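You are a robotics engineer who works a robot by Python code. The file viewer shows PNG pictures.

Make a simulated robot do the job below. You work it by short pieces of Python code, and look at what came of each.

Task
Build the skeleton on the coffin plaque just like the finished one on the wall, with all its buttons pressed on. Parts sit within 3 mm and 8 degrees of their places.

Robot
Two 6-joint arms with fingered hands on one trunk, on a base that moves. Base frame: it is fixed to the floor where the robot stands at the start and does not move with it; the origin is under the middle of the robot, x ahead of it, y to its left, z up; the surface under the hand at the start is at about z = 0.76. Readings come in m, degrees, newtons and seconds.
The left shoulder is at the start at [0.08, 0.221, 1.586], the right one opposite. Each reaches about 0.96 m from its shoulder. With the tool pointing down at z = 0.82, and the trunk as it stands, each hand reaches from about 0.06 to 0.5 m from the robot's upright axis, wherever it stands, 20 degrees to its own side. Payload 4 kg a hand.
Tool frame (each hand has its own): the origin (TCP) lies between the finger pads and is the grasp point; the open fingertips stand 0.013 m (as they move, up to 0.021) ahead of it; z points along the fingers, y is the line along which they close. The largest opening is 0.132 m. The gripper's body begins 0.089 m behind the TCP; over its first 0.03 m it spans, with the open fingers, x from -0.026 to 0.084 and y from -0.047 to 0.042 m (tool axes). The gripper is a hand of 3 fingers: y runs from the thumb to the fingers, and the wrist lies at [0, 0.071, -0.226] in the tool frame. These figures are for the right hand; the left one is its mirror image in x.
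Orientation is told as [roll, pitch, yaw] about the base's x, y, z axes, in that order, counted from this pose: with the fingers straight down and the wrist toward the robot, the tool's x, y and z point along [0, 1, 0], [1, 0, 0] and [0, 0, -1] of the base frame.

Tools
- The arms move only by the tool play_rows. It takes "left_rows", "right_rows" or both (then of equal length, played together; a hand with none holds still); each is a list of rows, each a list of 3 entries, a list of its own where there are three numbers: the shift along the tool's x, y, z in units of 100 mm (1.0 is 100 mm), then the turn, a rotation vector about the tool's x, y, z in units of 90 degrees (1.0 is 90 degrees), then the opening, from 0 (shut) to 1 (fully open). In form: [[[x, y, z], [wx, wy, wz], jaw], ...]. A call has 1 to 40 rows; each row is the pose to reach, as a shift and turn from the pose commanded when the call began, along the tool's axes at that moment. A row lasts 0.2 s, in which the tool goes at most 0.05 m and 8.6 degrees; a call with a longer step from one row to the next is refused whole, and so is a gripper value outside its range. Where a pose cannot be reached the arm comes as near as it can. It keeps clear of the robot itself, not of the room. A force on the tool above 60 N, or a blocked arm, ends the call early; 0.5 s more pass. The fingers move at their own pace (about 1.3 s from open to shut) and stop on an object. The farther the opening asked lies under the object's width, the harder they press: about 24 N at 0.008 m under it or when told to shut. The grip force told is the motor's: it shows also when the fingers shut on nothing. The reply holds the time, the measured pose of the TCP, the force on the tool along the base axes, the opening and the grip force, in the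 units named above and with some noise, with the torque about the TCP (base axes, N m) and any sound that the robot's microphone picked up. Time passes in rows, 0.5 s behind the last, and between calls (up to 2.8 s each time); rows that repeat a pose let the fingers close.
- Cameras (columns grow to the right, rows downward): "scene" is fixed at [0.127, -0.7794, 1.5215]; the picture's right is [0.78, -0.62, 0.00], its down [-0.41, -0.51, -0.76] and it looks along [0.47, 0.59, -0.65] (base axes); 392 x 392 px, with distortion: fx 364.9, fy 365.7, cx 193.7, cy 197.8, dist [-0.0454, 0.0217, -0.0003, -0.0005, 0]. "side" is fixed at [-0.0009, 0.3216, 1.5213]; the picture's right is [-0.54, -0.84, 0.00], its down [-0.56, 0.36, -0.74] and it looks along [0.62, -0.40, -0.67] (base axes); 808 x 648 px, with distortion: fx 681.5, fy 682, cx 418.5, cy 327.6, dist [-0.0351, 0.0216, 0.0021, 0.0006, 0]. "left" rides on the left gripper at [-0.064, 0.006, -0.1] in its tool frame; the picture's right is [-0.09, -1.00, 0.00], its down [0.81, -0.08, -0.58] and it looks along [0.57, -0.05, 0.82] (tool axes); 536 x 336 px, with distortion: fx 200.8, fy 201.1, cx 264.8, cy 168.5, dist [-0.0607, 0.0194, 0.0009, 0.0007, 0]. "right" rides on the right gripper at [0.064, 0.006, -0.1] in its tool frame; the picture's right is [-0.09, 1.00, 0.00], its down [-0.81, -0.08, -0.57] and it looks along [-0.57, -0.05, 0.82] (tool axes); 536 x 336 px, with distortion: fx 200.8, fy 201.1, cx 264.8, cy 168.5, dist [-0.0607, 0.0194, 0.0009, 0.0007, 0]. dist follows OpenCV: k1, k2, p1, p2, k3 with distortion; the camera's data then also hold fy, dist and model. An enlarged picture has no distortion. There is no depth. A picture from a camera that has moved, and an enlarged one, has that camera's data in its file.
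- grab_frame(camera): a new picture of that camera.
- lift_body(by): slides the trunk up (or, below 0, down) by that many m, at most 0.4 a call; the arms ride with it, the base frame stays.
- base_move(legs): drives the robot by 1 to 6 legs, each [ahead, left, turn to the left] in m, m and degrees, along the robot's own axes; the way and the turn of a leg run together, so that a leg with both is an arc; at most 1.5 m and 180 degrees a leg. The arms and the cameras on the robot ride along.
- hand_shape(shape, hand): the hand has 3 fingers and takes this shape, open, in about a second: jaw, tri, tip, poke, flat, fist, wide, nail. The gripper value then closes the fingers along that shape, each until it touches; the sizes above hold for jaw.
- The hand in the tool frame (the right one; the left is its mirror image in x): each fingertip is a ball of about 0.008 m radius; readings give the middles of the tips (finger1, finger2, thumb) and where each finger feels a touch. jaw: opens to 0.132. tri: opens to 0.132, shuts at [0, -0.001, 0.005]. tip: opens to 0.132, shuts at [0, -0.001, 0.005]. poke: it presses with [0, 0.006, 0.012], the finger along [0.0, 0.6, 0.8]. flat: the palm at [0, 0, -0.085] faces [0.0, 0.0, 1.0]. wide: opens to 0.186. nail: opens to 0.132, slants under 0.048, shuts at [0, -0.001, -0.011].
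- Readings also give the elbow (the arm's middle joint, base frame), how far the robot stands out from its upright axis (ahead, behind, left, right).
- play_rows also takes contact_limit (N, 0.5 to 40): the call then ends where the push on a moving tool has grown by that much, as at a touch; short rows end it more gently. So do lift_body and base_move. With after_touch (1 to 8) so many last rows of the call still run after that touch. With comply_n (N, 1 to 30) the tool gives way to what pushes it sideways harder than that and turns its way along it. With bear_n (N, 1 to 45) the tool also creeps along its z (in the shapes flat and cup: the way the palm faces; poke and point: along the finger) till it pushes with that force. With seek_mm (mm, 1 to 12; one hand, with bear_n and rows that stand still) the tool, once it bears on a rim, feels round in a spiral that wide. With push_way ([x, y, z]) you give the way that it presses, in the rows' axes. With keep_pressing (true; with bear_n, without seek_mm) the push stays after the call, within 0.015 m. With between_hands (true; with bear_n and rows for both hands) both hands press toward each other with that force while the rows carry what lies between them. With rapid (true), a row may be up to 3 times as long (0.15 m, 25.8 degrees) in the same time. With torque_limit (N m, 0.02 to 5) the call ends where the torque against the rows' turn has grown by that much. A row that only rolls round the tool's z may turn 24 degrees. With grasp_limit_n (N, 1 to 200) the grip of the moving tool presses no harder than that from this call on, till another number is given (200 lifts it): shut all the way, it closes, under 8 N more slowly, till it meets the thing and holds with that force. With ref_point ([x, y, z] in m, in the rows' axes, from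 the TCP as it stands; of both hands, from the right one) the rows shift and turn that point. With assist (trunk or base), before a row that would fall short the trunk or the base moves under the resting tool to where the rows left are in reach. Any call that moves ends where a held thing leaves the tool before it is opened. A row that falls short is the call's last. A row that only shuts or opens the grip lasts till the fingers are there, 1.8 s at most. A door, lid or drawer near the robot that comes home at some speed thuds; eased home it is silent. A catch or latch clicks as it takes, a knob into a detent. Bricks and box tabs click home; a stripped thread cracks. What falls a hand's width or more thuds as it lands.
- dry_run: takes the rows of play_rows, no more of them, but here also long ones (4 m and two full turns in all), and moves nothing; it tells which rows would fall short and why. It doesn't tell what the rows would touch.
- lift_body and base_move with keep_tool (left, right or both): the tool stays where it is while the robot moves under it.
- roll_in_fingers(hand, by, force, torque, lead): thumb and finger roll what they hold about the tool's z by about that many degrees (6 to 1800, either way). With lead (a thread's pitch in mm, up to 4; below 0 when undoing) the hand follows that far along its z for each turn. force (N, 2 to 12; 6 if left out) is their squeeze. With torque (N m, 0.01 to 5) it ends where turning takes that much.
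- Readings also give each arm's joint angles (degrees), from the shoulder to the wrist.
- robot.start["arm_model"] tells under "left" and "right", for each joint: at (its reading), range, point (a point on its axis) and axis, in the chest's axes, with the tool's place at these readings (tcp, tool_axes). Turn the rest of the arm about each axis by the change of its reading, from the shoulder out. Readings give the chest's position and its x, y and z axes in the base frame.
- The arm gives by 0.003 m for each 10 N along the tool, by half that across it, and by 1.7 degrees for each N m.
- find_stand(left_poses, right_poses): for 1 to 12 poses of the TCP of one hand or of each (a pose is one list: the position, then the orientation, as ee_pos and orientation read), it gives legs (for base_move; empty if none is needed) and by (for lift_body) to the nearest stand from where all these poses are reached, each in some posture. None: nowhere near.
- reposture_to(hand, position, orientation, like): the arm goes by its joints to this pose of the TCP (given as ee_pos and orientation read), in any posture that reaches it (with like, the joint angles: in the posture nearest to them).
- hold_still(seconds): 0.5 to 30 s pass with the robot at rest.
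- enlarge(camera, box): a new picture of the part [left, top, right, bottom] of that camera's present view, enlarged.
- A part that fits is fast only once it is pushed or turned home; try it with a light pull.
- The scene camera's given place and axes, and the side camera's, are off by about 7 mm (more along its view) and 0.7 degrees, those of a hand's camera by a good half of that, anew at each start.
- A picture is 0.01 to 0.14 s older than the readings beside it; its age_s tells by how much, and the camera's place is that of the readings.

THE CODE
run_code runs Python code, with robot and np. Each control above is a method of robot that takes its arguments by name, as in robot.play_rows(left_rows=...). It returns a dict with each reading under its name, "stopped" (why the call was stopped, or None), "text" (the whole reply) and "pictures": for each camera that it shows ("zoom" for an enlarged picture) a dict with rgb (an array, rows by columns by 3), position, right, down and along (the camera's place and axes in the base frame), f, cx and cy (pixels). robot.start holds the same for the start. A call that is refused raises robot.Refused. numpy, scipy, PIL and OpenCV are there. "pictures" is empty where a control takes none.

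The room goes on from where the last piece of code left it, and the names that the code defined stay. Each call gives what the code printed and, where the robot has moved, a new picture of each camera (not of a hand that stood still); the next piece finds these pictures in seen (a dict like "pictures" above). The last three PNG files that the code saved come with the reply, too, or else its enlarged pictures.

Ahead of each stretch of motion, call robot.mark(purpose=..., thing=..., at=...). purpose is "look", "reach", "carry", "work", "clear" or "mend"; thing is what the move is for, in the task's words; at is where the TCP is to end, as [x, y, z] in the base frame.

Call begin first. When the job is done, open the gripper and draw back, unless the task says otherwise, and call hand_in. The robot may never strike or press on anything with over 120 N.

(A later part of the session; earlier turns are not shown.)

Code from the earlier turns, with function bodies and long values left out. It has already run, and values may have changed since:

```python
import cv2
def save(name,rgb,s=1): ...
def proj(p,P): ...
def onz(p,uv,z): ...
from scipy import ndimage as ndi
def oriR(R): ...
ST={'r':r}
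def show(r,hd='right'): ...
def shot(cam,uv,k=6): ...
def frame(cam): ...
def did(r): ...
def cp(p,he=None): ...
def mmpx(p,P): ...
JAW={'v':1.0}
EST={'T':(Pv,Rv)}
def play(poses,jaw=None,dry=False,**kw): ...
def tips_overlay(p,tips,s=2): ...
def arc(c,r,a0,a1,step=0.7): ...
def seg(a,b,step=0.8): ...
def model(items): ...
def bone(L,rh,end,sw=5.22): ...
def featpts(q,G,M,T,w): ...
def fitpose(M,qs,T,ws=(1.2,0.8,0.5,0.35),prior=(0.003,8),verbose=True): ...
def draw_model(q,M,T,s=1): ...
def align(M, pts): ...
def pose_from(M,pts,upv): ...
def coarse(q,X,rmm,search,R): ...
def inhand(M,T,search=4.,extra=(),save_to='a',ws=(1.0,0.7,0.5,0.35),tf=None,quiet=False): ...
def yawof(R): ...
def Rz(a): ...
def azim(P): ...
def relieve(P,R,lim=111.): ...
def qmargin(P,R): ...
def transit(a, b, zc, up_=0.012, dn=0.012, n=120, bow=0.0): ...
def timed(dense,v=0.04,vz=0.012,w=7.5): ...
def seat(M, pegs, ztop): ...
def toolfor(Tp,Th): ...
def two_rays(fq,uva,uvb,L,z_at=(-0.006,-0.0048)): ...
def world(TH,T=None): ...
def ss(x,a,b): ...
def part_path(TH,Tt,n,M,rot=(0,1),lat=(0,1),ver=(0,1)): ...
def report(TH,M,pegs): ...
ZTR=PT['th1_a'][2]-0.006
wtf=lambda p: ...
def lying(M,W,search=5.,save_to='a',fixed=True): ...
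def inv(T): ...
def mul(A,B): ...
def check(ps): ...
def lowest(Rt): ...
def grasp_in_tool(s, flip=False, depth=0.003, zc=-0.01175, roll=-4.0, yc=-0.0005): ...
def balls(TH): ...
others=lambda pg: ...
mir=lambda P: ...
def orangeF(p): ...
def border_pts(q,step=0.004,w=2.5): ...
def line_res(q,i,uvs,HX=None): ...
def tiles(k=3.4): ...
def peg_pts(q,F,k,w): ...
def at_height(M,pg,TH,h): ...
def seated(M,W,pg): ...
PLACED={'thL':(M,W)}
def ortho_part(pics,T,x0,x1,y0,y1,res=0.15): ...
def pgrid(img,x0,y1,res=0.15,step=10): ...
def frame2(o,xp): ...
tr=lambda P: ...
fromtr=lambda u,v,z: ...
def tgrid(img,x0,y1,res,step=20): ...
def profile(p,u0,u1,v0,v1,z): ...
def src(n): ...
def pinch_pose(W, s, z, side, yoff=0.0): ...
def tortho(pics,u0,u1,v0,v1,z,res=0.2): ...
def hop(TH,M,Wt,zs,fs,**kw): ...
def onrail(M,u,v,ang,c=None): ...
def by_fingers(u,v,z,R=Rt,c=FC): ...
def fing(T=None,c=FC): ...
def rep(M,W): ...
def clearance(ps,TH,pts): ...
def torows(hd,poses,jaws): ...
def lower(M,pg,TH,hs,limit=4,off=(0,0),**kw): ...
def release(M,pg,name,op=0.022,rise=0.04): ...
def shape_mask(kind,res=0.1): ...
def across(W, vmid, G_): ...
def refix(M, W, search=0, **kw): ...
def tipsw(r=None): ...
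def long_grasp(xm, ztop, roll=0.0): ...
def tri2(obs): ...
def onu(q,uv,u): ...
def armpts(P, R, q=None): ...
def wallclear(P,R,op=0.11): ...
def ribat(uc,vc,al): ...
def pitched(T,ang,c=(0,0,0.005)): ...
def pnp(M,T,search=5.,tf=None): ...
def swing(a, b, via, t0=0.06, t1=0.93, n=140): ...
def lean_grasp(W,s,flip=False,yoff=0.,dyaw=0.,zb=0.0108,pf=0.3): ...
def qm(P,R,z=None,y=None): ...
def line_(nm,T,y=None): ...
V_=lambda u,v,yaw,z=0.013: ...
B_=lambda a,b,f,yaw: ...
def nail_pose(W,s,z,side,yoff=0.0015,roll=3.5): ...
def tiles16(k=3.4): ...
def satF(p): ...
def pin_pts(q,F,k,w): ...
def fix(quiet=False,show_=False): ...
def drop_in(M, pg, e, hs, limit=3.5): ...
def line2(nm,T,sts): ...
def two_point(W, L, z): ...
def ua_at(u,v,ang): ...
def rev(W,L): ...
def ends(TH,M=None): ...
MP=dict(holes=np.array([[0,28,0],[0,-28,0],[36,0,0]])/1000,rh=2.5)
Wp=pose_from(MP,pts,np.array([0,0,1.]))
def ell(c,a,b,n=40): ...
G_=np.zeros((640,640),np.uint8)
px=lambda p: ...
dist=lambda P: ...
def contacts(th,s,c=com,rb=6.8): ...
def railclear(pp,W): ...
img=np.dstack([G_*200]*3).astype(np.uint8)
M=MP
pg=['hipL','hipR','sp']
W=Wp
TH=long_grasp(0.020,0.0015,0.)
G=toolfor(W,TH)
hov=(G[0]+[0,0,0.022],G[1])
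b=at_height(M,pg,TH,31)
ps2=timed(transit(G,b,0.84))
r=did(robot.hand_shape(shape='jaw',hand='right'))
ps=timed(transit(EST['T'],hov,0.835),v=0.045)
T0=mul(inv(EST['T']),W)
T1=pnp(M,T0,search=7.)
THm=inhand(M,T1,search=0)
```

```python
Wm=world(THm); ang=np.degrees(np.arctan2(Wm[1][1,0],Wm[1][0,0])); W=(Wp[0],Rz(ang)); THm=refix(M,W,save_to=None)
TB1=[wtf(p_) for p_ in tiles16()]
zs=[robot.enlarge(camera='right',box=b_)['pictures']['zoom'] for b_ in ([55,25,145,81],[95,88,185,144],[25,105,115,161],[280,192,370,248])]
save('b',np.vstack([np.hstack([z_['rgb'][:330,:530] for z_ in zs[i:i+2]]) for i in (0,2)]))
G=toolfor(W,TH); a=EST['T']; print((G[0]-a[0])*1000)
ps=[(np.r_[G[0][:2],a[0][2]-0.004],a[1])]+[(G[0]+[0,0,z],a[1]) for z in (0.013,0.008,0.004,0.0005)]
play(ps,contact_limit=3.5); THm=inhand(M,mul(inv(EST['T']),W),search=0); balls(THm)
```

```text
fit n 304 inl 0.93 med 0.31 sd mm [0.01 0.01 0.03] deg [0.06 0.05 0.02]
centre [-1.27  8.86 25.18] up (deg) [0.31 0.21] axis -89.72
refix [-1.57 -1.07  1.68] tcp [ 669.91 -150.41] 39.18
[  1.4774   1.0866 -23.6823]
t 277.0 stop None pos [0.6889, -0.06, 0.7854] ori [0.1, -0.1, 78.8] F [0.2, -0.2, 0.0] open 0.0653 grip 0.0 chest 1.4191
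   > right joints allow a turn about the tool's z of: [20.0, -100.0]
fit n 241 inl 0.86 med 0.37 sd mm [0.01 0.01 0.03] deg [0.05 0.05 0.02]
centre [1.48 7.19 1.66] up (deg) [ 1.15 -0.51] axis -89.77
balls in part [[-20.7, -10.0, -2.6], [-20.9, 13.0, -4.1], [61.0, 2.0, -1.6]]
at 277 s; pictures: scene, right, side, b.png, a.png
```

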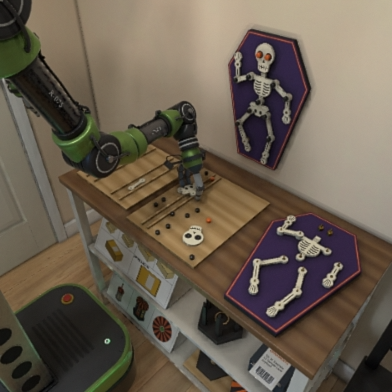

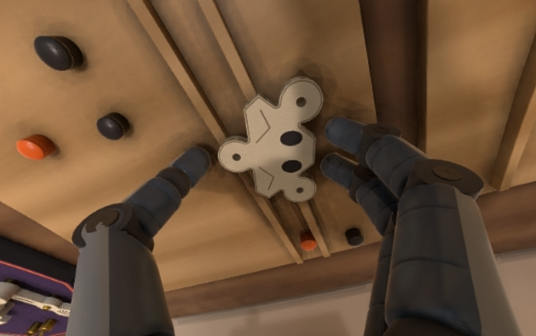

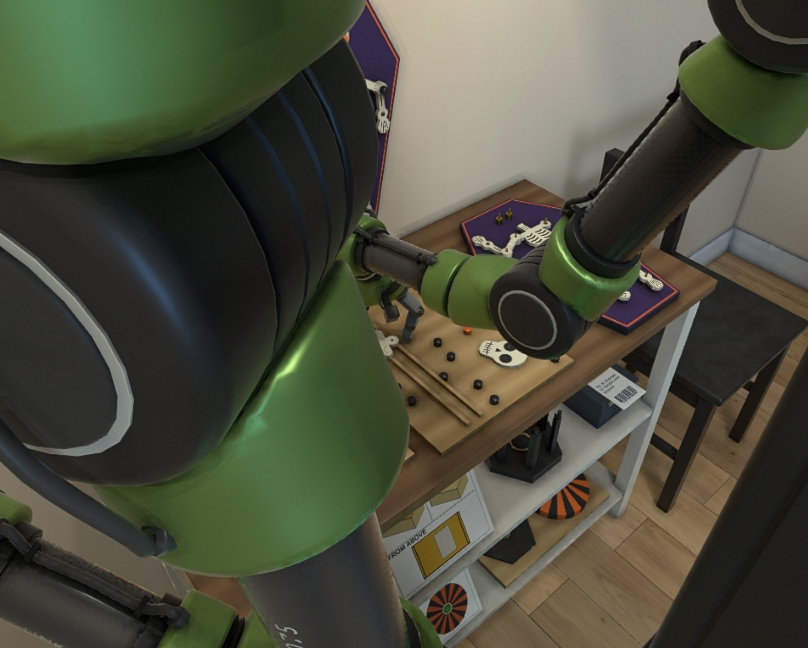

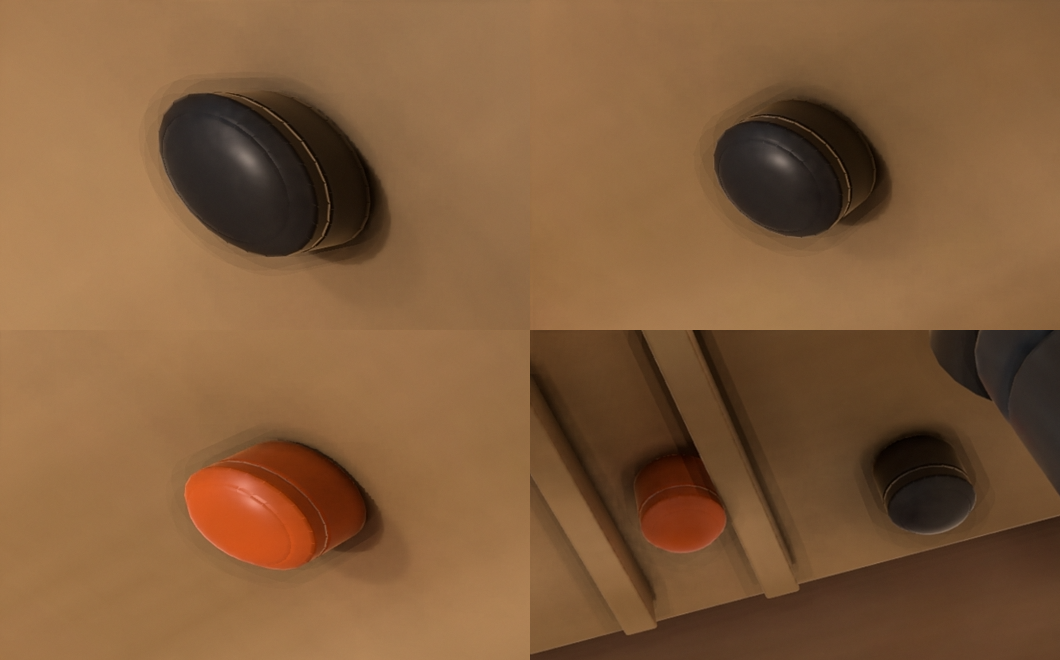

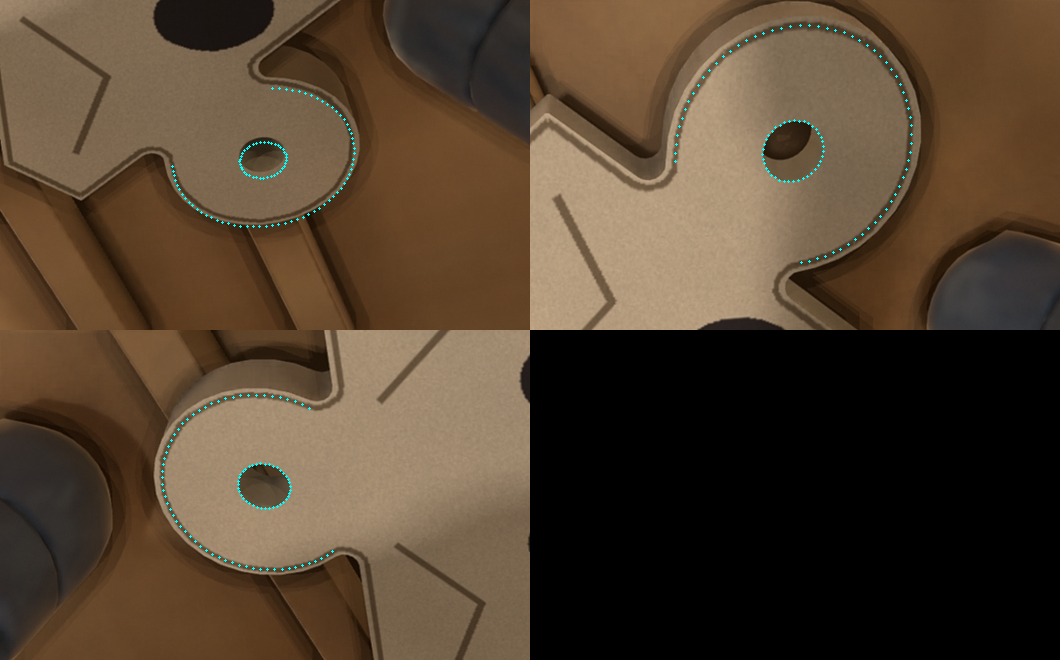

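```python
THm=inhand(M,pnp(M,THm,search=3.),search=0,save_to=None); balls(THm)
Wn=world(THm); EST['T']=(EST['T'][0]+(W[0]-Wn[0]),EST['T'][1]); a=EST['T']; d=G[0]-a[0]; print(d*1000)
if np.linalg.norm(d)<0.004:
    play([(a[0]+d,a[1])]*2+[(a[0]+d,a[1])]*2,jaw=[0.06,0.056,0.0,0.0],grasp_limit_n=2.5)
    TH=inhand(M,pnp(M,TH,search=3.),search=0); balls(TH)
```

```text
fit n 301 inl 0.9 med 0.35 sd mm [0.01 0.01 0.02] deg [0.05 0.04 0.01]
centre [1.5  7.19 1.96] up (deg) [0.2  0.17] axis -89.75
balls in part [[-20.8, -10.0, -2.1], [-21.0, 13.0, -3.2], [61.0, 2.1, -1.9]]
[-1.5663 -0.0024 -0.4932]
t 279.0 stop None pos [0.6887, -0.0613, 0.784] ori [0.1, -0.1, 78.8] F [0.4, 0.0, 0.5] open 0.0514 grip 2.5 chest 1.4191
   > left_mean force: [0.12, -0.12, 0.2]
   > right_mean force: [-0.08, 0.0, -0.09]
   > right_touch: [[0.0093, 0.0284, 0.0052], [-0.0074, 0.0286, 0.0047], [0.0008, -0.0256, 0.0043]]
   > right joints allow a turn about the tool's z of: [20.0, -100.0]
fit n 297 inl 0.89 med 0.38 sd mm [0.01 0.01 0.02] deg [0.05 0.04 0.01]
centre [0.49 7.91 0.76] up (deg) [0.84 0.43] axis -89.66
balls in part [[-15.6, -11.7, -4.1], [-13.3, 12.2, -4.0], [54.4, 1.6, -4.1]]
at 279 s; pictures: scene, right, side, a.png
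```

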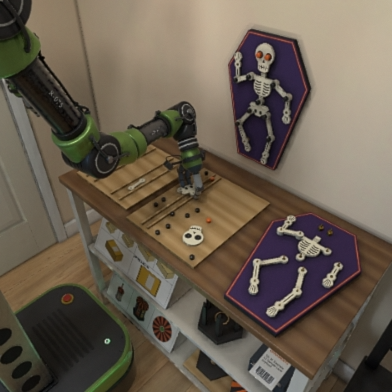

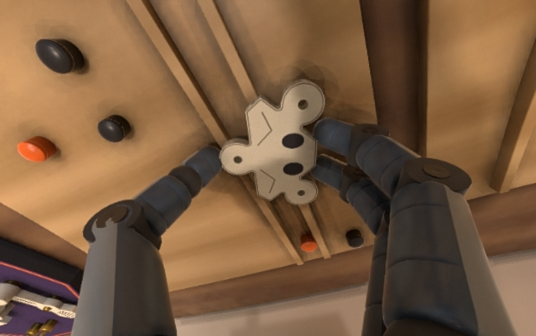

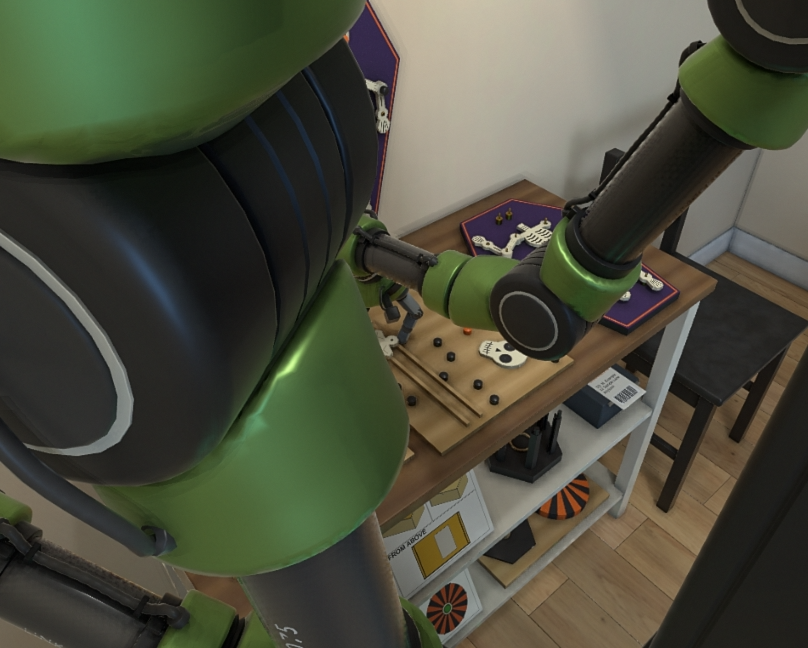

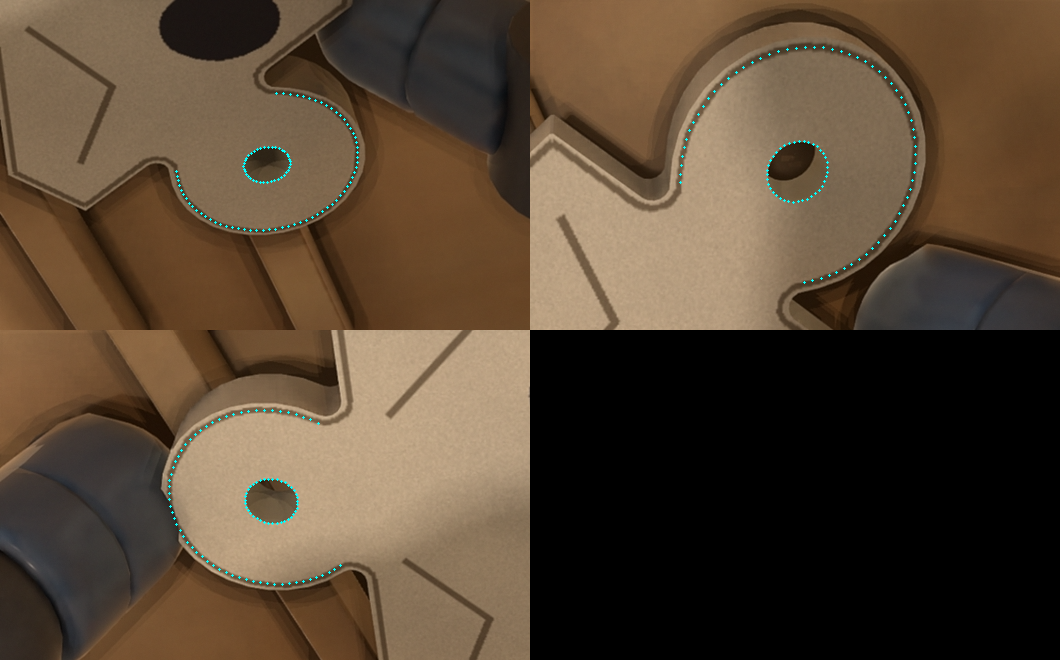

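```python
b=at_height(M,pg,TH,31.5); a=EST['T']
ps2=timed(transit(a,b,0.845)); check(ps2)
cor=[(x/1000,y/1000,-0.006) for x,y in ((-10,38),(-10,-38),(46,0),(28,30),(28,-30),(-22,0),(62,0))]
print(clearance(ps2,TH,cor)); print([wallclear(*p_,0.06) for p_ in ps2]); print(np.round([p_[0][2] for p_ in ps2],3))
robot.mark(purpose='carry',thing='pelvis',at=b[0].tolist())
n0=5; play(ps2[:n0]); TH2=inhand(M,TH,search=0,save_to=None); balls(TH2)
```

```text
rows 44 margin 4.0 end 47.8 max tilt 29.8 | every row is in reach
[-19.  -7.   4.  16.  27.  34.  32.  30.  29.  28.  26.  23.  22.  20.  19.  18.  17.  17.  17.  18.  19.  21.  23.  25.  27.  29.  31.  32.  34.  35.  36.
  36.  37.  37.  37.  37.  37.  37.  37.  37.  36.  24.  12.   8.]
[np.float64(127.8), np.float64(130.3), np.float64(134.0), np.float64(138.8), np.float64(144.6), np.float64(153.1), np.float64(153.6), np.float64(151.0), np.float64(149.2), np.float64(148.0), np.float64(147.6), np.float64(147.9), np.float64(148.9), np.float64(150.7), np.float64(153.2), np.float64(155.8), np.float64(154.4), np.float64(153.7), np.float64(153.7), np.float64(154.4), np.float64(155.9), np.float64(158.1), np.float64(158.2), np.float64(151.7), np.float64(146.1), np.float64(141.2), np.float64(137.3), np.float64(137.4), np.float64(131.1), np.float64(130.6), np.float64(138.6), np.float64(149.2), np.float64(163.9), np.float64(176.5), np.float64(181.5), np.float64(189.3), np.float64(199.4), np.float64(203.3), np.float64(208.8), np.float64(212.5), np.float64(215.4), np.float64(216.1), np.float64(216.1), np.float64(216.1)]
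[0.79  0.801 0.813 0.825 0.837 0.845 0.845 0.845 0.845 0.845 0.845 0.845 0.845 0.845 0.845 0.845 0.845 0.845 0.845 0.845 0.845 0.845 0.845 0.845 0.845 0.845
 0.845 0.845 0.845 0.845 0.845 0.845 0.845 0.845 0.845 0.845 0.845 0.845 0.845 0.845 0.844 0.832 0.82  0.816]
t 280.5 stop None pos [0.6862, -0.0605, 0.8367] ori [-2.4, -1.2, 80.8] F [0.0, -0.2, -0.2] open 0.0509 grip 2.9 chest 1.4191
   > right_touch: [[0.0092, 0.0288, 0.0053], [-0.0071, 0.0281, 0.0037], [0.0009, -0.0258, 0.004]]
   > right joints allow a turn about the tool's z of: [10.0, -100.0]
fit n 303 inl 0.89 med 0.38 sd mm [0.01 0.01 0.02] deg [0.05 0.04 0.01]
centre [0.47 8.02 0.89] up (deg) [0.62 0.69] axis -89.68
balls in part [[-15.5, -11.7, -3.9], [-13.9, 11.7, -3.5], [54.5, 1.6, -4.1]]
at 281 s; pictures: scene, right, side, 1971_zoom.png, 1972_zoom.png, 1973_zoom.png
```

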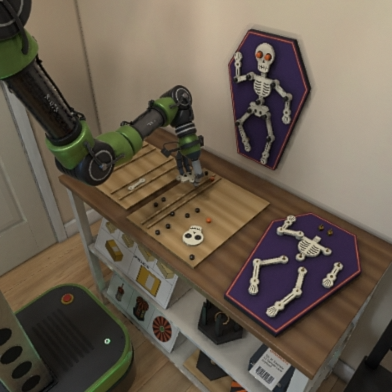

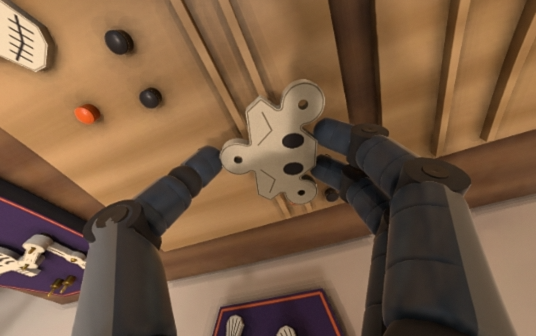

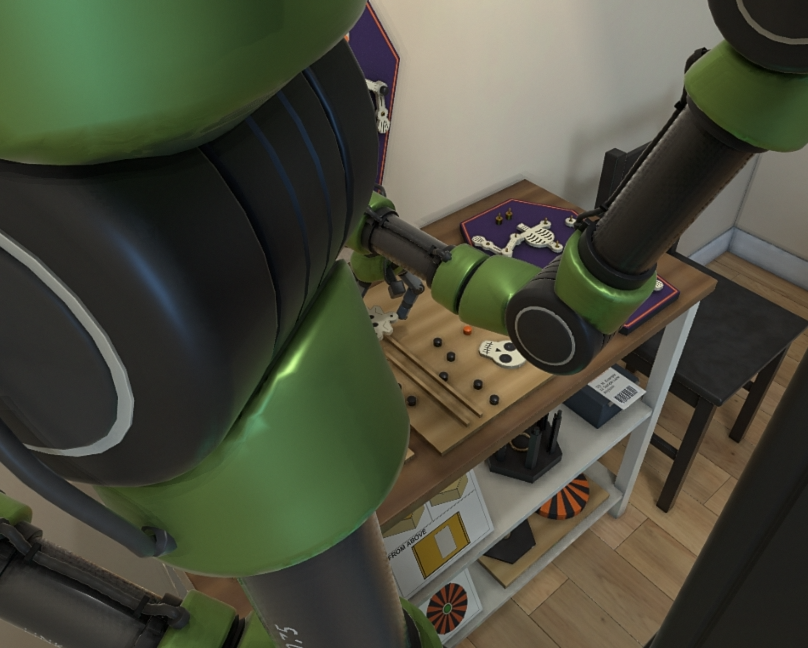

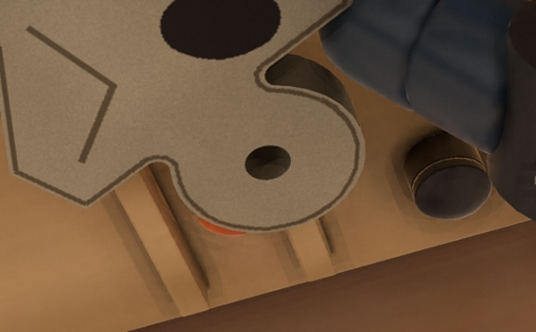

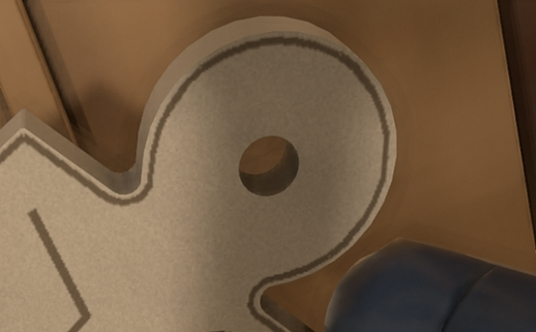

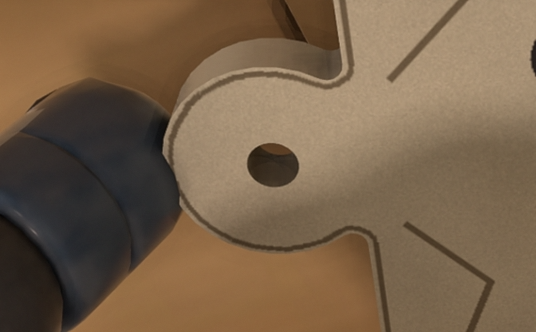

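```python
TH=TH2; play(ps2[n0:])
T=fix(show_=True); TH=inhand(M,TH,search=0,save_to=None); balls(TH); e=report(TH,M,pg)
```

```text
t 289.5 stop None pos [0.7173, -0.4614, 0.8139] ori [0.9, -0.3, -171.9] F [0.6, -0.4, 0.1] open 0.0509 grip 2.9 chest 1.4199
   > right_touch: [[0.0084, 0.0278, 0.0052], [-0.0071, 0.0274, 0.0043], [0.0015, -0.0263, 0.0041]]
   > right joints allow a turn about the tool's z of: [30.0, -80.0]
fix: lines [2, 3, 5] pegs ['elL', 'eyeL', 'eyeR', 'knR', 'shR'] parts ['faL', 'rib', 'shL', 'shR', 'thL', 'thR', 'uaL'] med 0.21 sd [0.04 0.05 0.04] pose [ 0.7159 -0.4626  0.8141] [   0.89   -0.27 -171.95] vs est [ 1.12  0.15 -2.03]
fit n 304 inl 0.91 med 0.36 sd mm [0.01 0.01 0.02] deg [0.04 0.04 0.01]
centre [0.61 8.06 1.03] up (deg) [0.62 0.72] axis -89.65
balls in part [[-15.4, -11.6, -3.7], [-13.4, 12.3, -3.7], [53.2, 1.0, -3.5]]
underside holes vs pegs [[1.03, -0.05, 28.97], [1.06, -0.07, 29.22], [1.05, 0.01, 29.37]] tilt [-0.48  0.2 ]
at 289 s; pictures: scene, right, side, r.png
```

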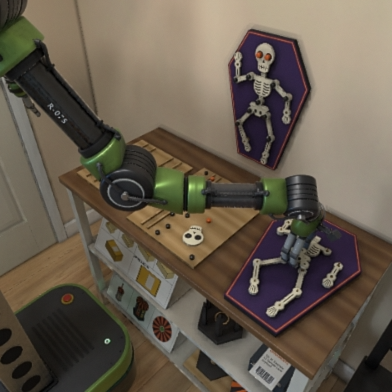

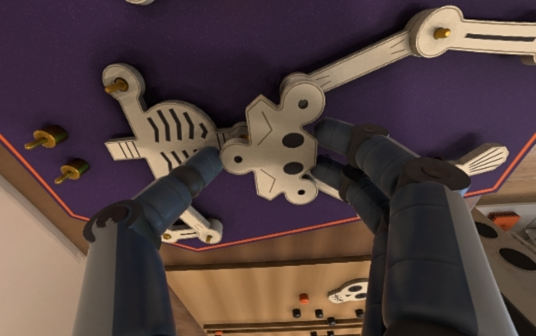

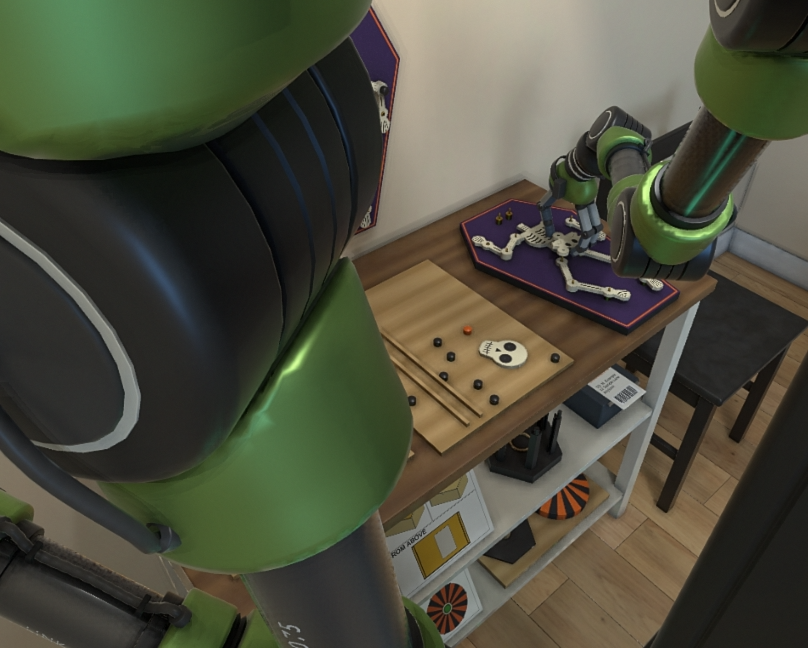

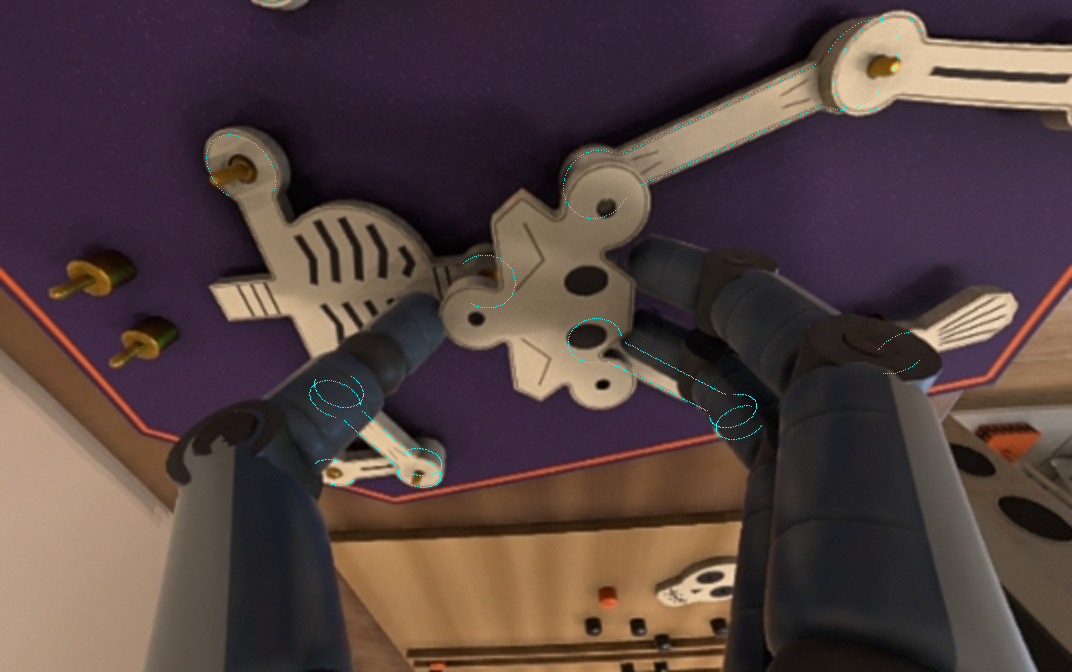

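```python
drop_in(M,pg,e,[26,23.5,21,19,17.5])
T=fix(); TH=inhand(M,TH,search=0); balls(TH); e=report(TH,M,pg)
```

```text
t 291.1 stop None pos [0.7175, -0.463, 0.8027] ori [0.9, -0.3, -172.0] F [-0.5, 0.7, 0.3] open 0.0509 grip 2.6 chest 1.4199
   > right_touch: [[0.0088, 0.0286, 0.0048], [-0.0072, 0.0278, 0.0044], [0.0007, -0.0278, 0.0047]]
   > right joints allow a turn about the tool's z of: [30.0, -70.0]
fix: lines [2, 3, 5] pegs ['elL', 'eyeL', 'eyeR', 'hipR', 'knR', 'shR', 'sp'] parts ['faL', 'rib', 'shL', 'shR', 'thL', 'thR', 'uaL'] med 0.23 sd [0.04 0.04 0.03] pose [ 0.7155 -0.4629  0.8033] [   0.87   -0.26 -171.98] vs est [ 0.63 -0.31  0.89]
fit n 305 inl 0.91 med 0.42 sd mm [0.01 0.01 0.02] deg [0.05 0.04 0.01]
centre [0.58 8.12 1.01] up (deg) [0.37 0.73] axis -89.58
balls in part [[-15.3, -11.6, -3.8], [-13.3, 12.3, -3.6], [53.3, 1.1, -3.5]]
underside holes vs pegs [[0.6, -0.3, 18.07], [0.53, -0.33, 18.55], [0.57, -0.3, 18.6]] tilt [-0.53  0.42]
at 291 s; pictures: scene, right, side, a.png
```

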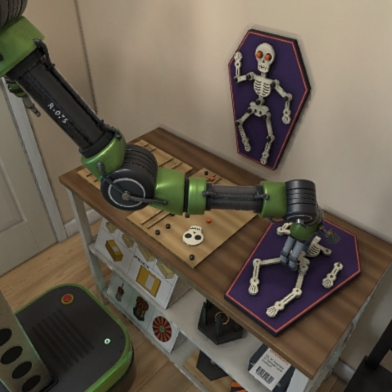

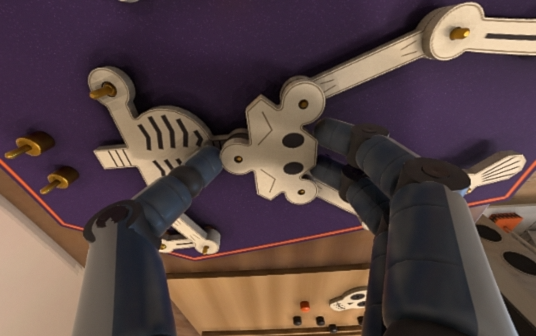

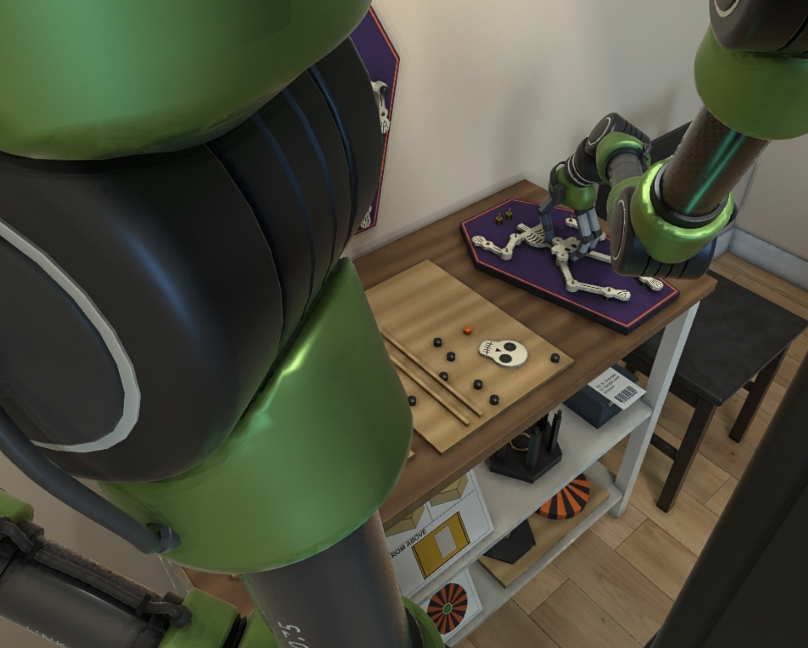

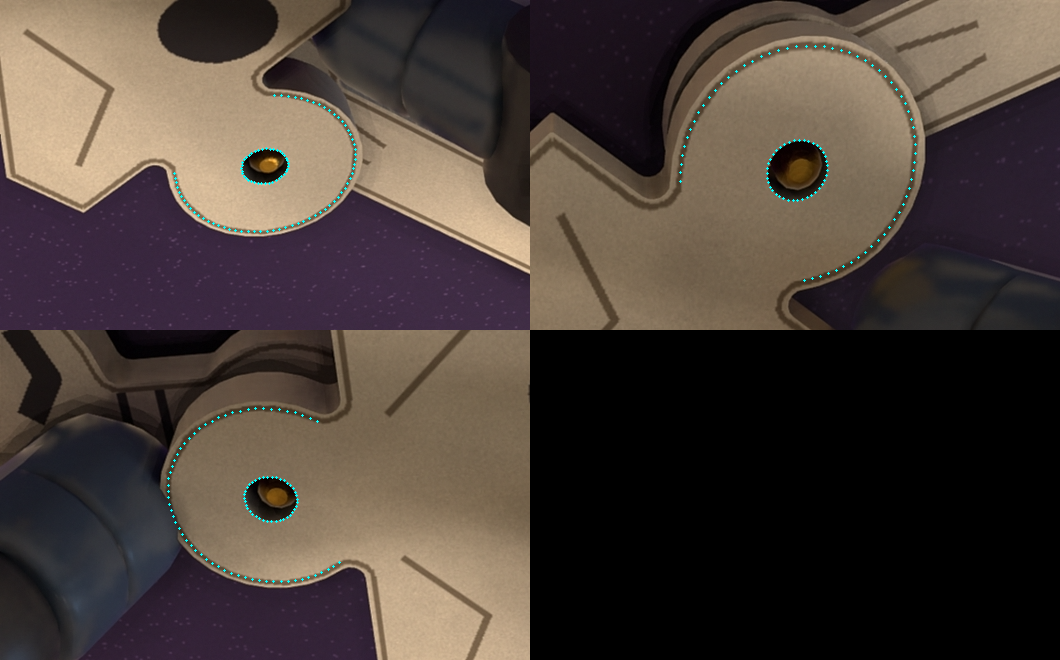

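```python
Wn=release(M,pg,'pelvis',op=0.064,rise=0.035)
```

```text
t 293.6 stop None pos [0.7166, -0.4646, 0.8392] ori [0.9, -0.3, -172.0] F [-0.5, 0.6, -0.2] open 0.0635 grip 0.0 chest 1.4199
   > right joints allow a turn about the tool's z of: [30.0, -90.0]
fix: lines [2, 3, 5] pegs ['anR', 'elL', 'eyeL', 'eyeR', 'hipL', 'hipR', 'knR', 'shR', 'sp'] parts ['faL', 'faR', 'rib', 'shL', 'shR', 'thL', 'thR', 'uaL'] med 0.24 sd [0.04 0.05 0.03] pose [ 0.7147 -0.4633  0.8385] [   0.9    -0.24 -171.97] vs est [-0.8  -0.41  0.2 ]
fit n 281 inl 0.95 med 0.27 sd mm [0.01 0.01 0.04] deg [0.07 0.07 0.02]
centre [ 707.24 -464.31  795.07] up (deg) [-0.25 -0.35] axis 7.14
SEATED? underside holes vs pegs [[0.49, 0.22, 11.22], [-0.03, 0.13, 10.9], [0.28, -0.11, 11.24]] tilt [-0.25 -0.35]
at 294 s; pictures: scene, right, side, a.png
```

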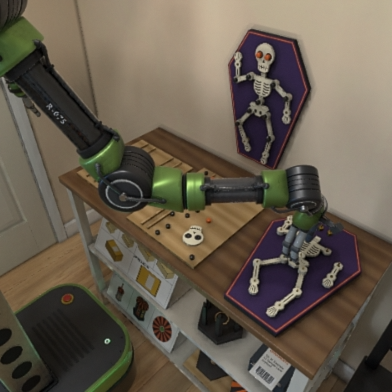

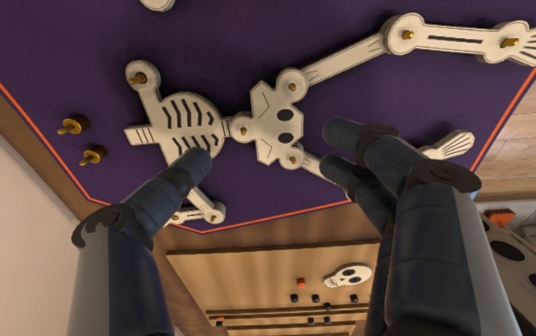

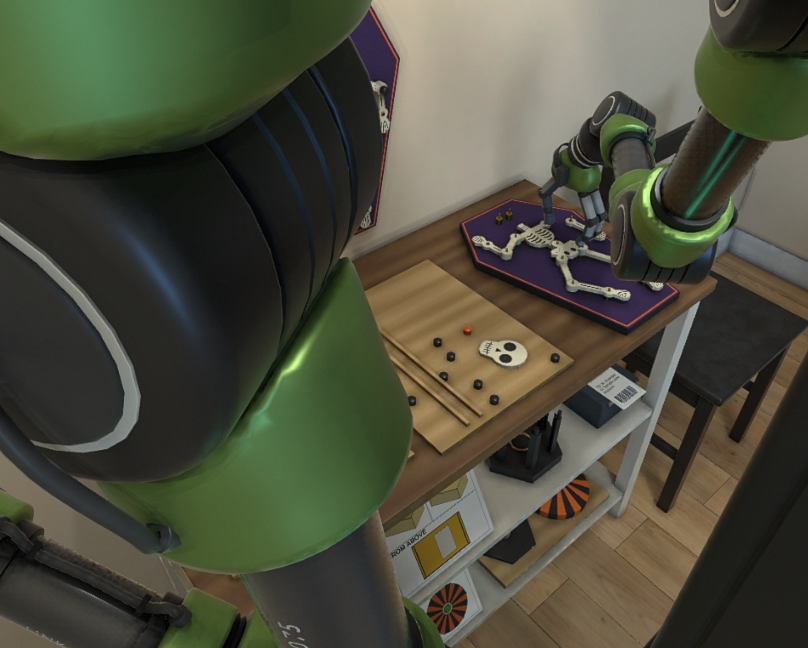

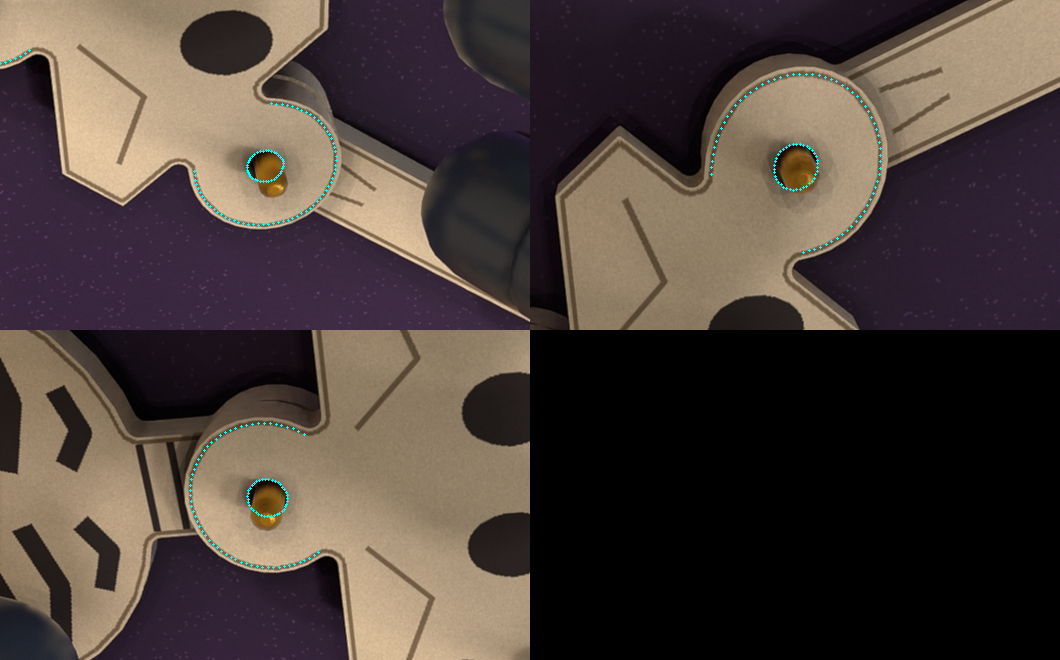

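```python
PLACED['pel']=(MP,Wn)
BT={'b1':(625,-220),'b2':(587,-215),'b3':(562,-177),'b4':(517,-206),'b5':(479,-203),'b6':(589,-108),'b7':(556,-108),'b8':(480,-337),'b9':(784,-112),'o1':(615,-276),'o2':(773,-150)}
fs=cp(frame('side')); fc_=cp(frame('scene'))
def circ3(c,r,z,n=60):
    t=np.linspace(0,2*np.pi,n); return np.c_[c[0]+r*np.cos(t),c[1]+r*np.sin(t),np.full(n,z)]
def crop(q,X,half=60,s=3):
    uv=proj(q,X)[0]; A_=np.array([[s,0,half*s-(uv[0])*s],[0,s,half*s-(uv[1])*s]],float); return cv2.warpAffine(q['rgb'],A_,(2*half*s,2*half*s),flags=cv2.INTER_CUBIC),A_
ims=[]
for k in ('b8','b4','o1'):
    X=fromtr(*BT[k],ZTR+0.006)
    for q0,cam in ((fs,'side'),(fc_,'scene')):
        q=cp(shot(cam,proj(q0,X)[0],k=12)); sc_=mmpx(q,X); im,A_=crop(q,X,int(14/sc_),max(1,int(round(170/(14/sc_))))); 
        for z in (0,0.011):
            for u,v in proj(q,circ3(X,0.00675,ZTR+z,30))@A_[:,:2].T+A_[:,2]: cv2.circle(im,(int(u),int(v)),1,(0,255,255),-1)
        ims.append(cv2.resize(im,(340,340)))
save('a',np.vstack([np.hstack(ims[0::2]),np.hstack(ims[1::2])]))
ims=[]
for k in ('b1','b2','o1','b9','o2'):
    X=fromtr(*BT[k],ZTR+0.006)
    c_=[(np.linalg.norm(proj(q,X)[0]-[268,168]),i) for i,q in enumerate(TB1)]; q=TB1[min(c_)[1]]; im,A_=crop(q,X,85,2)
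    for z in (0,0.011):
        for u,v in proj(q,circ3(X,0.00675,ZTR+z,30))@A_[:,:2].T+A_[:,2]: cv2.circle(im,(int(u),int(v)),1,(0,255,255),-1)
    ims.append(im)
save('b',np.vstack([np.hstack(ims[:3]),np.hstack(ims[3:]+[ims[0]*0])]))
```

```text
at 294 s; pictures: a.png, b.png
```

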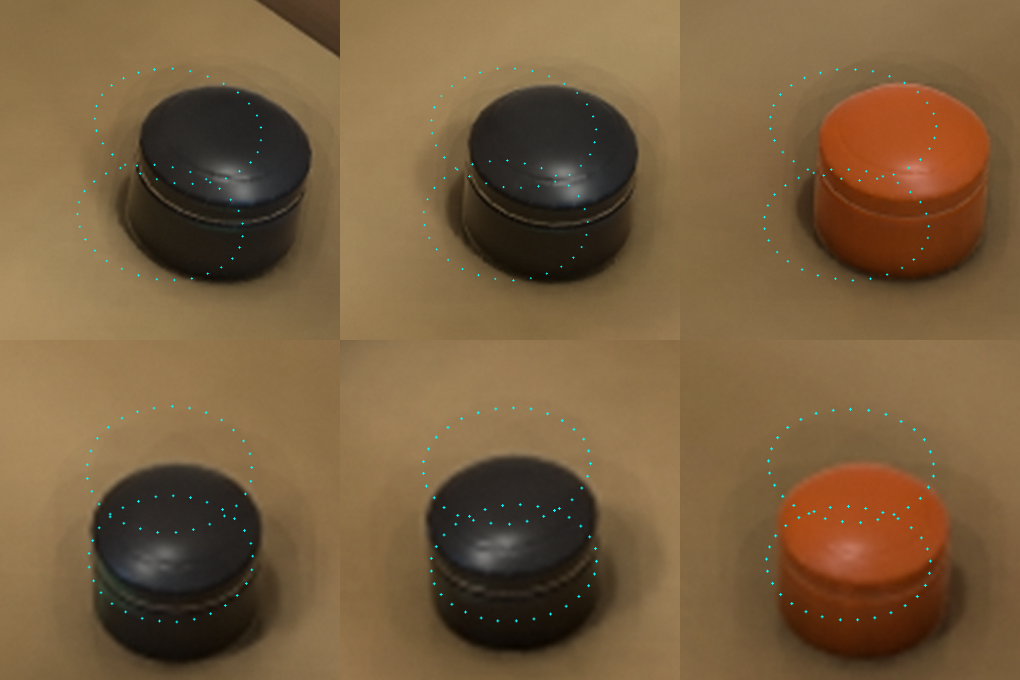

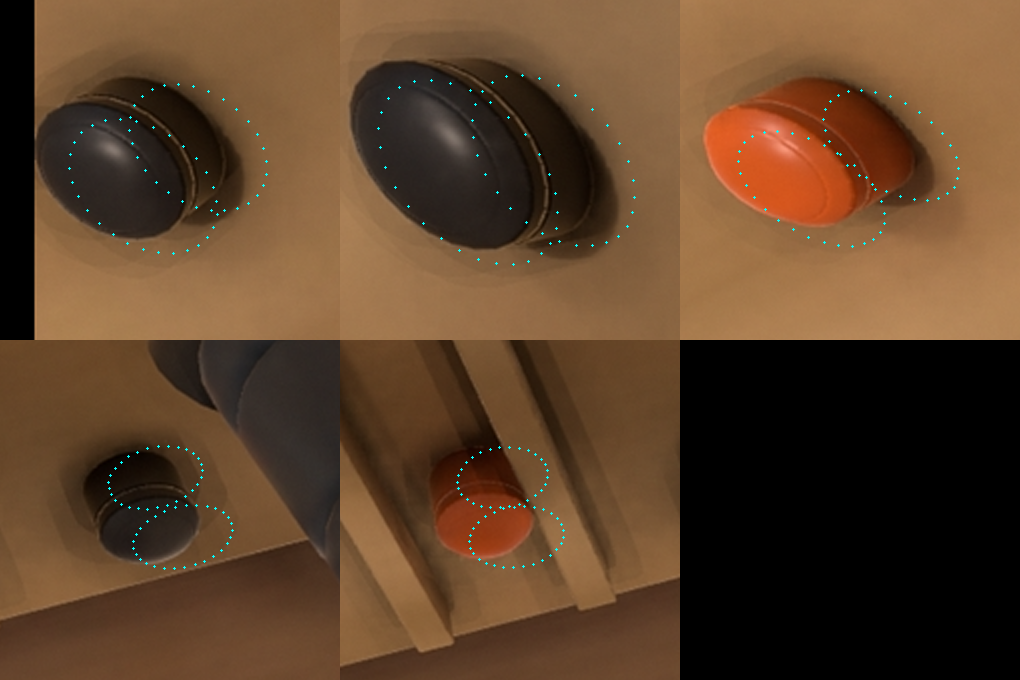

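```python
from scipy.spatial import ConvexHull
BP=dict(R=7.0,H=9.0,S=6.5,D=1.5)
def bpts(bp=None,n=72):
    bp=bp or BP; t=np.linspace(0,2*np.pi,n,endpoint=False); c=np.c_[np.cos(t),np.sin(t)]
    L=[(bp['R'],0),(bp['R'],bp['H'])]+[(bp['R']*f,bp['H']+bp['D']*(1-f*f)) for f in (0.85,0.65,0.4,0.1)]
    return np.vstack([np.c_[c*r,np.full(n,z)] for r,z in L])/1000
def bsil(q,T,bp=None):
    P=bpts(bp); uv=proj(q,T[0]+P@T[1].T); hv=ConvexHull(uv).vertices; I=[];Wt=[];N=[]
    stp=0.5/mmpx(q,T[0])
    for a_,b_ in zip(hv,np.roll(hv,-1)):
        d=uv[b_]-uv[a_]; L=np.linalg.norm(d); k=max(1,int(L/stp))
        for j in range(k): I.append((a_,b_)); Wt.append((j+.5)/k); N.append([d[1]/L,-d[0]/L])
    I=np.array(I); Wt=np.array(Wt)[:,None]; return I,Wt,np.array(N),uv[I[:,0]]*(1-Wt)+uv[I[:,1]]*Wt
def bfeat(q,orange):
    im=q['rgb'].astype(float)
    if orange: return -(im[...,0]-im[...,1])/(im[...,0]+20)*2.2
    return np.log(im[...,0]+25)
def bedges(q,F,T,w,bp=None,thr=0.06):
    I,Wt,N,uv=bsil(q,T,bp); s=mmpx(q,T[0]); t=np.arange(-w-0.4,w+0.41,0.04)/s; P=uv[:,None]+N[:,None]*t[None,:,None]
    V=ndi.map_coordinates(F,[P[...,1],P[...,0]],order=1,mode='nearest'); E=ndi.gaussian_filter1d(V,2.5,axis=1,order=1)*6.3; E[:,:10]=-1; E[:,-10:]=-1
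    i=np.argmax(E,1); rr=np.arange(len(i)); Hh,W_=F.shape; ok=(E[rr,i]>thr)&(i>10)&(i<len(t)-11)&(P[...,0].min(1)>1)&(P[...,0].max(1)<W_-2)&(P[...,1].min(1)>1)&(P[...,1].max(1)<Hh-2)
    return I[ok],Wt[ok],N[ok],P[rr,i][ok]
def seampts(q,T,bp=None):
    bp=bp or BP; v=T[1].T@(q['position']-T[0]); t=np.arctan2(v[1],v[0])+np.radians(np.linspace(-68,68,35)); return np.c_[np.cos(t),np.sin(t)]
def bseam(q,G,T,w,bp=None,thr=0.035):
    bp=bp or BP; c=seampts(q,T,bp); t=np.arange(-w-0.9,w+0.91,0.04); X=np.dstack([np.repeat(c[:,:1]*bp['R'],len(t),1),np.repeat(c[:,1:]*bp['R'],len(t),1),np.tile(bp['S']+t,(len(c),1))])/1000
    uv=proj(q,(T[0]+X.reshape(-1,3)@T[1].T)).reshape(len(c),-1,2); L=np.log(ndi.gaussian_filter1d(ndi.map_coordinates(G,[uv[...,1],uv[...,0]],order=1,mode='nearest'),2,axis=1)+10)
    rid=L-np.maximum(np.roll(L,16,1),np.roll(L,-16,1)); rid[:,:20]=-1; rid[:,-20:]=-1; i=np.argmax(rid,1); rr=np.arange(len(c)); ok=(rid[rr,i]>thr)&(i>20)&(i<len(t)-21)
    e_=uv[rr,i]; tg=np.gradient(uv[:,len(t)//2],axis=0); n=np.c_[tg[:,1],-tg[:,0]]; n/=np.linalg.norm(n,axis=1)[:,None]
    return c[ok],n[ok],e_[ok]
def bres(q,T,E,S,bp=None):
    bp=bp or BP; uv=proj(q,T[0]+bpts(bp)@T[1].T); I,Wt,N,e_=E; s=mmpx(q,T[0]); out=[(((uv[I[:,0]]*(1-Wt)+uv[I[:,1]]*Wt)-e_)*N).sum(1)*s]
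    if S is not None and len(S[0]): out.append(((proj(q,T[0]+np.c_[S[0]*bp['R'],np.full(len(S[0]),bp['S'])]/1000@T[1].T)-S[2])*S[1]).sum(1)*s)
    return np.concatenate(out)
def bcoarse(q,F,T,search):
    I,Wt,N,uv=bsil(q,T); s=mmpx(q,T[0]); n=search/s; g=np.arange(-n,n+.1,0.3/s); du,dv=np.meshgrid(g,g); C=np.c_[du.ravel(),dv.ravel()]; Fs=ndi.gaussian_filter(F,0.2/s)
    val=lambda k:ndi.map_coordinates(Fs,[C[:,1,None]+(uv+N*k/s)[::2,1],C[:,0,None]+(uv+N*k/s)[::2,0]],order=1,mode='nearest')
    sc=np.clip(val(0.5)-val(-0.5),-0.3,0.4).mean(1); return C[np.argmax(sc)],sc.max()
def bdraw(q,T,half=13,size=340):
    X=T[0]+T[1][:,2]*0.005; s=mmpx(q,X); uv0=proj(q,X)[0]; k=size/(2*half/s); A_=np.array([[k,0,size/2-uv0[0]*k],[0,k,size/2-uv0[1]*k]]); im=cv2.warpAffine(q['rgb'],A_,(size,size),flags=cv2.INTER_CUBIC)
    im=(255*(im/255.)**0.7).astype(np.uint8); c=seampts(q,T)
    for P_,col in ((bsil(q,T)[3][::3],(0,255,255)),(proj(q,T[0]+np.c_[c*BP['R'],np.full(len(c),BP['S'])]/1000@T[1].T)[::2],(0,255,0))):
        for u,v in P_@A_[:,:2].T+A_[:,2]: cv2.circle(im,(int(round(u)),int(round(v))),1,col,-1)
    return im
OB=[]
for k in BT:
    X=fromtr(BT[k][0]-1,BT[k][1]-3.5,ZTR); cand=[cp(shot(cam,proj(q0,X+[0,0,.005])[0],k=12 if cam=='side' else 8)) for q0,cam in ((fs,'side'),(fc_,'scene'))]
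    if k in ('b1','b2','o1','b9','o2'): cand.append(TB1[min((np.linalg.norm(proj(q,X)[0]-[268,168]),i) for i,q in enumerate(TB1))[1]])
    for q in cand:
        F=bfeat(q,k[0]=='o'); d,sc=bcoarse(q,F,(X,np.eye(3)),4.); Xn=onz(q,proj(q,X)[0]+d,ZTR); print(k,q['cam'],np.round(tr(Xn),1),round(sc,2))
        if sc>0.2: OB.append([k,q,F,Xn])
```

```text
b1 side [ 622.6 -223.3] 0.36
b1 scene [ 622.9 -224. ] 0.18
b1 right [ 622.8 -222.9] 0.31
b2 side [ 584.4 -217.3] 0.37
b2 scene [ 584.9 -217.8] 0.4
b2 right [ 584.4 -217.5] 0.32
b3 side [ 560.4 -180.2] 0.29
b3 scene [ 559.8 -180.3] 0.27
b4 side [ 514.4 -207.8] 0.36
b4 scene [ 514.7 -208.5] 0.39
b5 side [ 477.1 -204.6] 0.36
b5 scene [ 476.7 -205.5] 0.39
b6 side [ 586.3 -113.1] 0.06
b6 scene [ 588.8 -104.7] 0.04
b7 side [ 554.2 -111.5] 0.26
b7 scene [ 552.9 -112.4] 0.08
b8 side [ 477.2 -339.6] 0.37
b8 scene [ 477.2 -340.1] 0.39
b9 side [ 776.2 -114.7] -0.0
b9 scene [ 783.1 -115.3] 0.38
b9 right [ 782.7 -115.8] 0.32
o1 side [ 612.4 -279.5] 0.4
o1 scene [ 612.5 -279.5] 0.37
o1 right [ 611.7 -279.6] 0.38
o2 side [ 770.8 -149.5] 0.01
o2 scene [ 771.1 -153.8] 0.14
o2 right [ 771.1 -154. ] 0.3
at 294 s; pictures: 2069_zoom.png, 2070_zoom.png, 2071_zoom.png
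```

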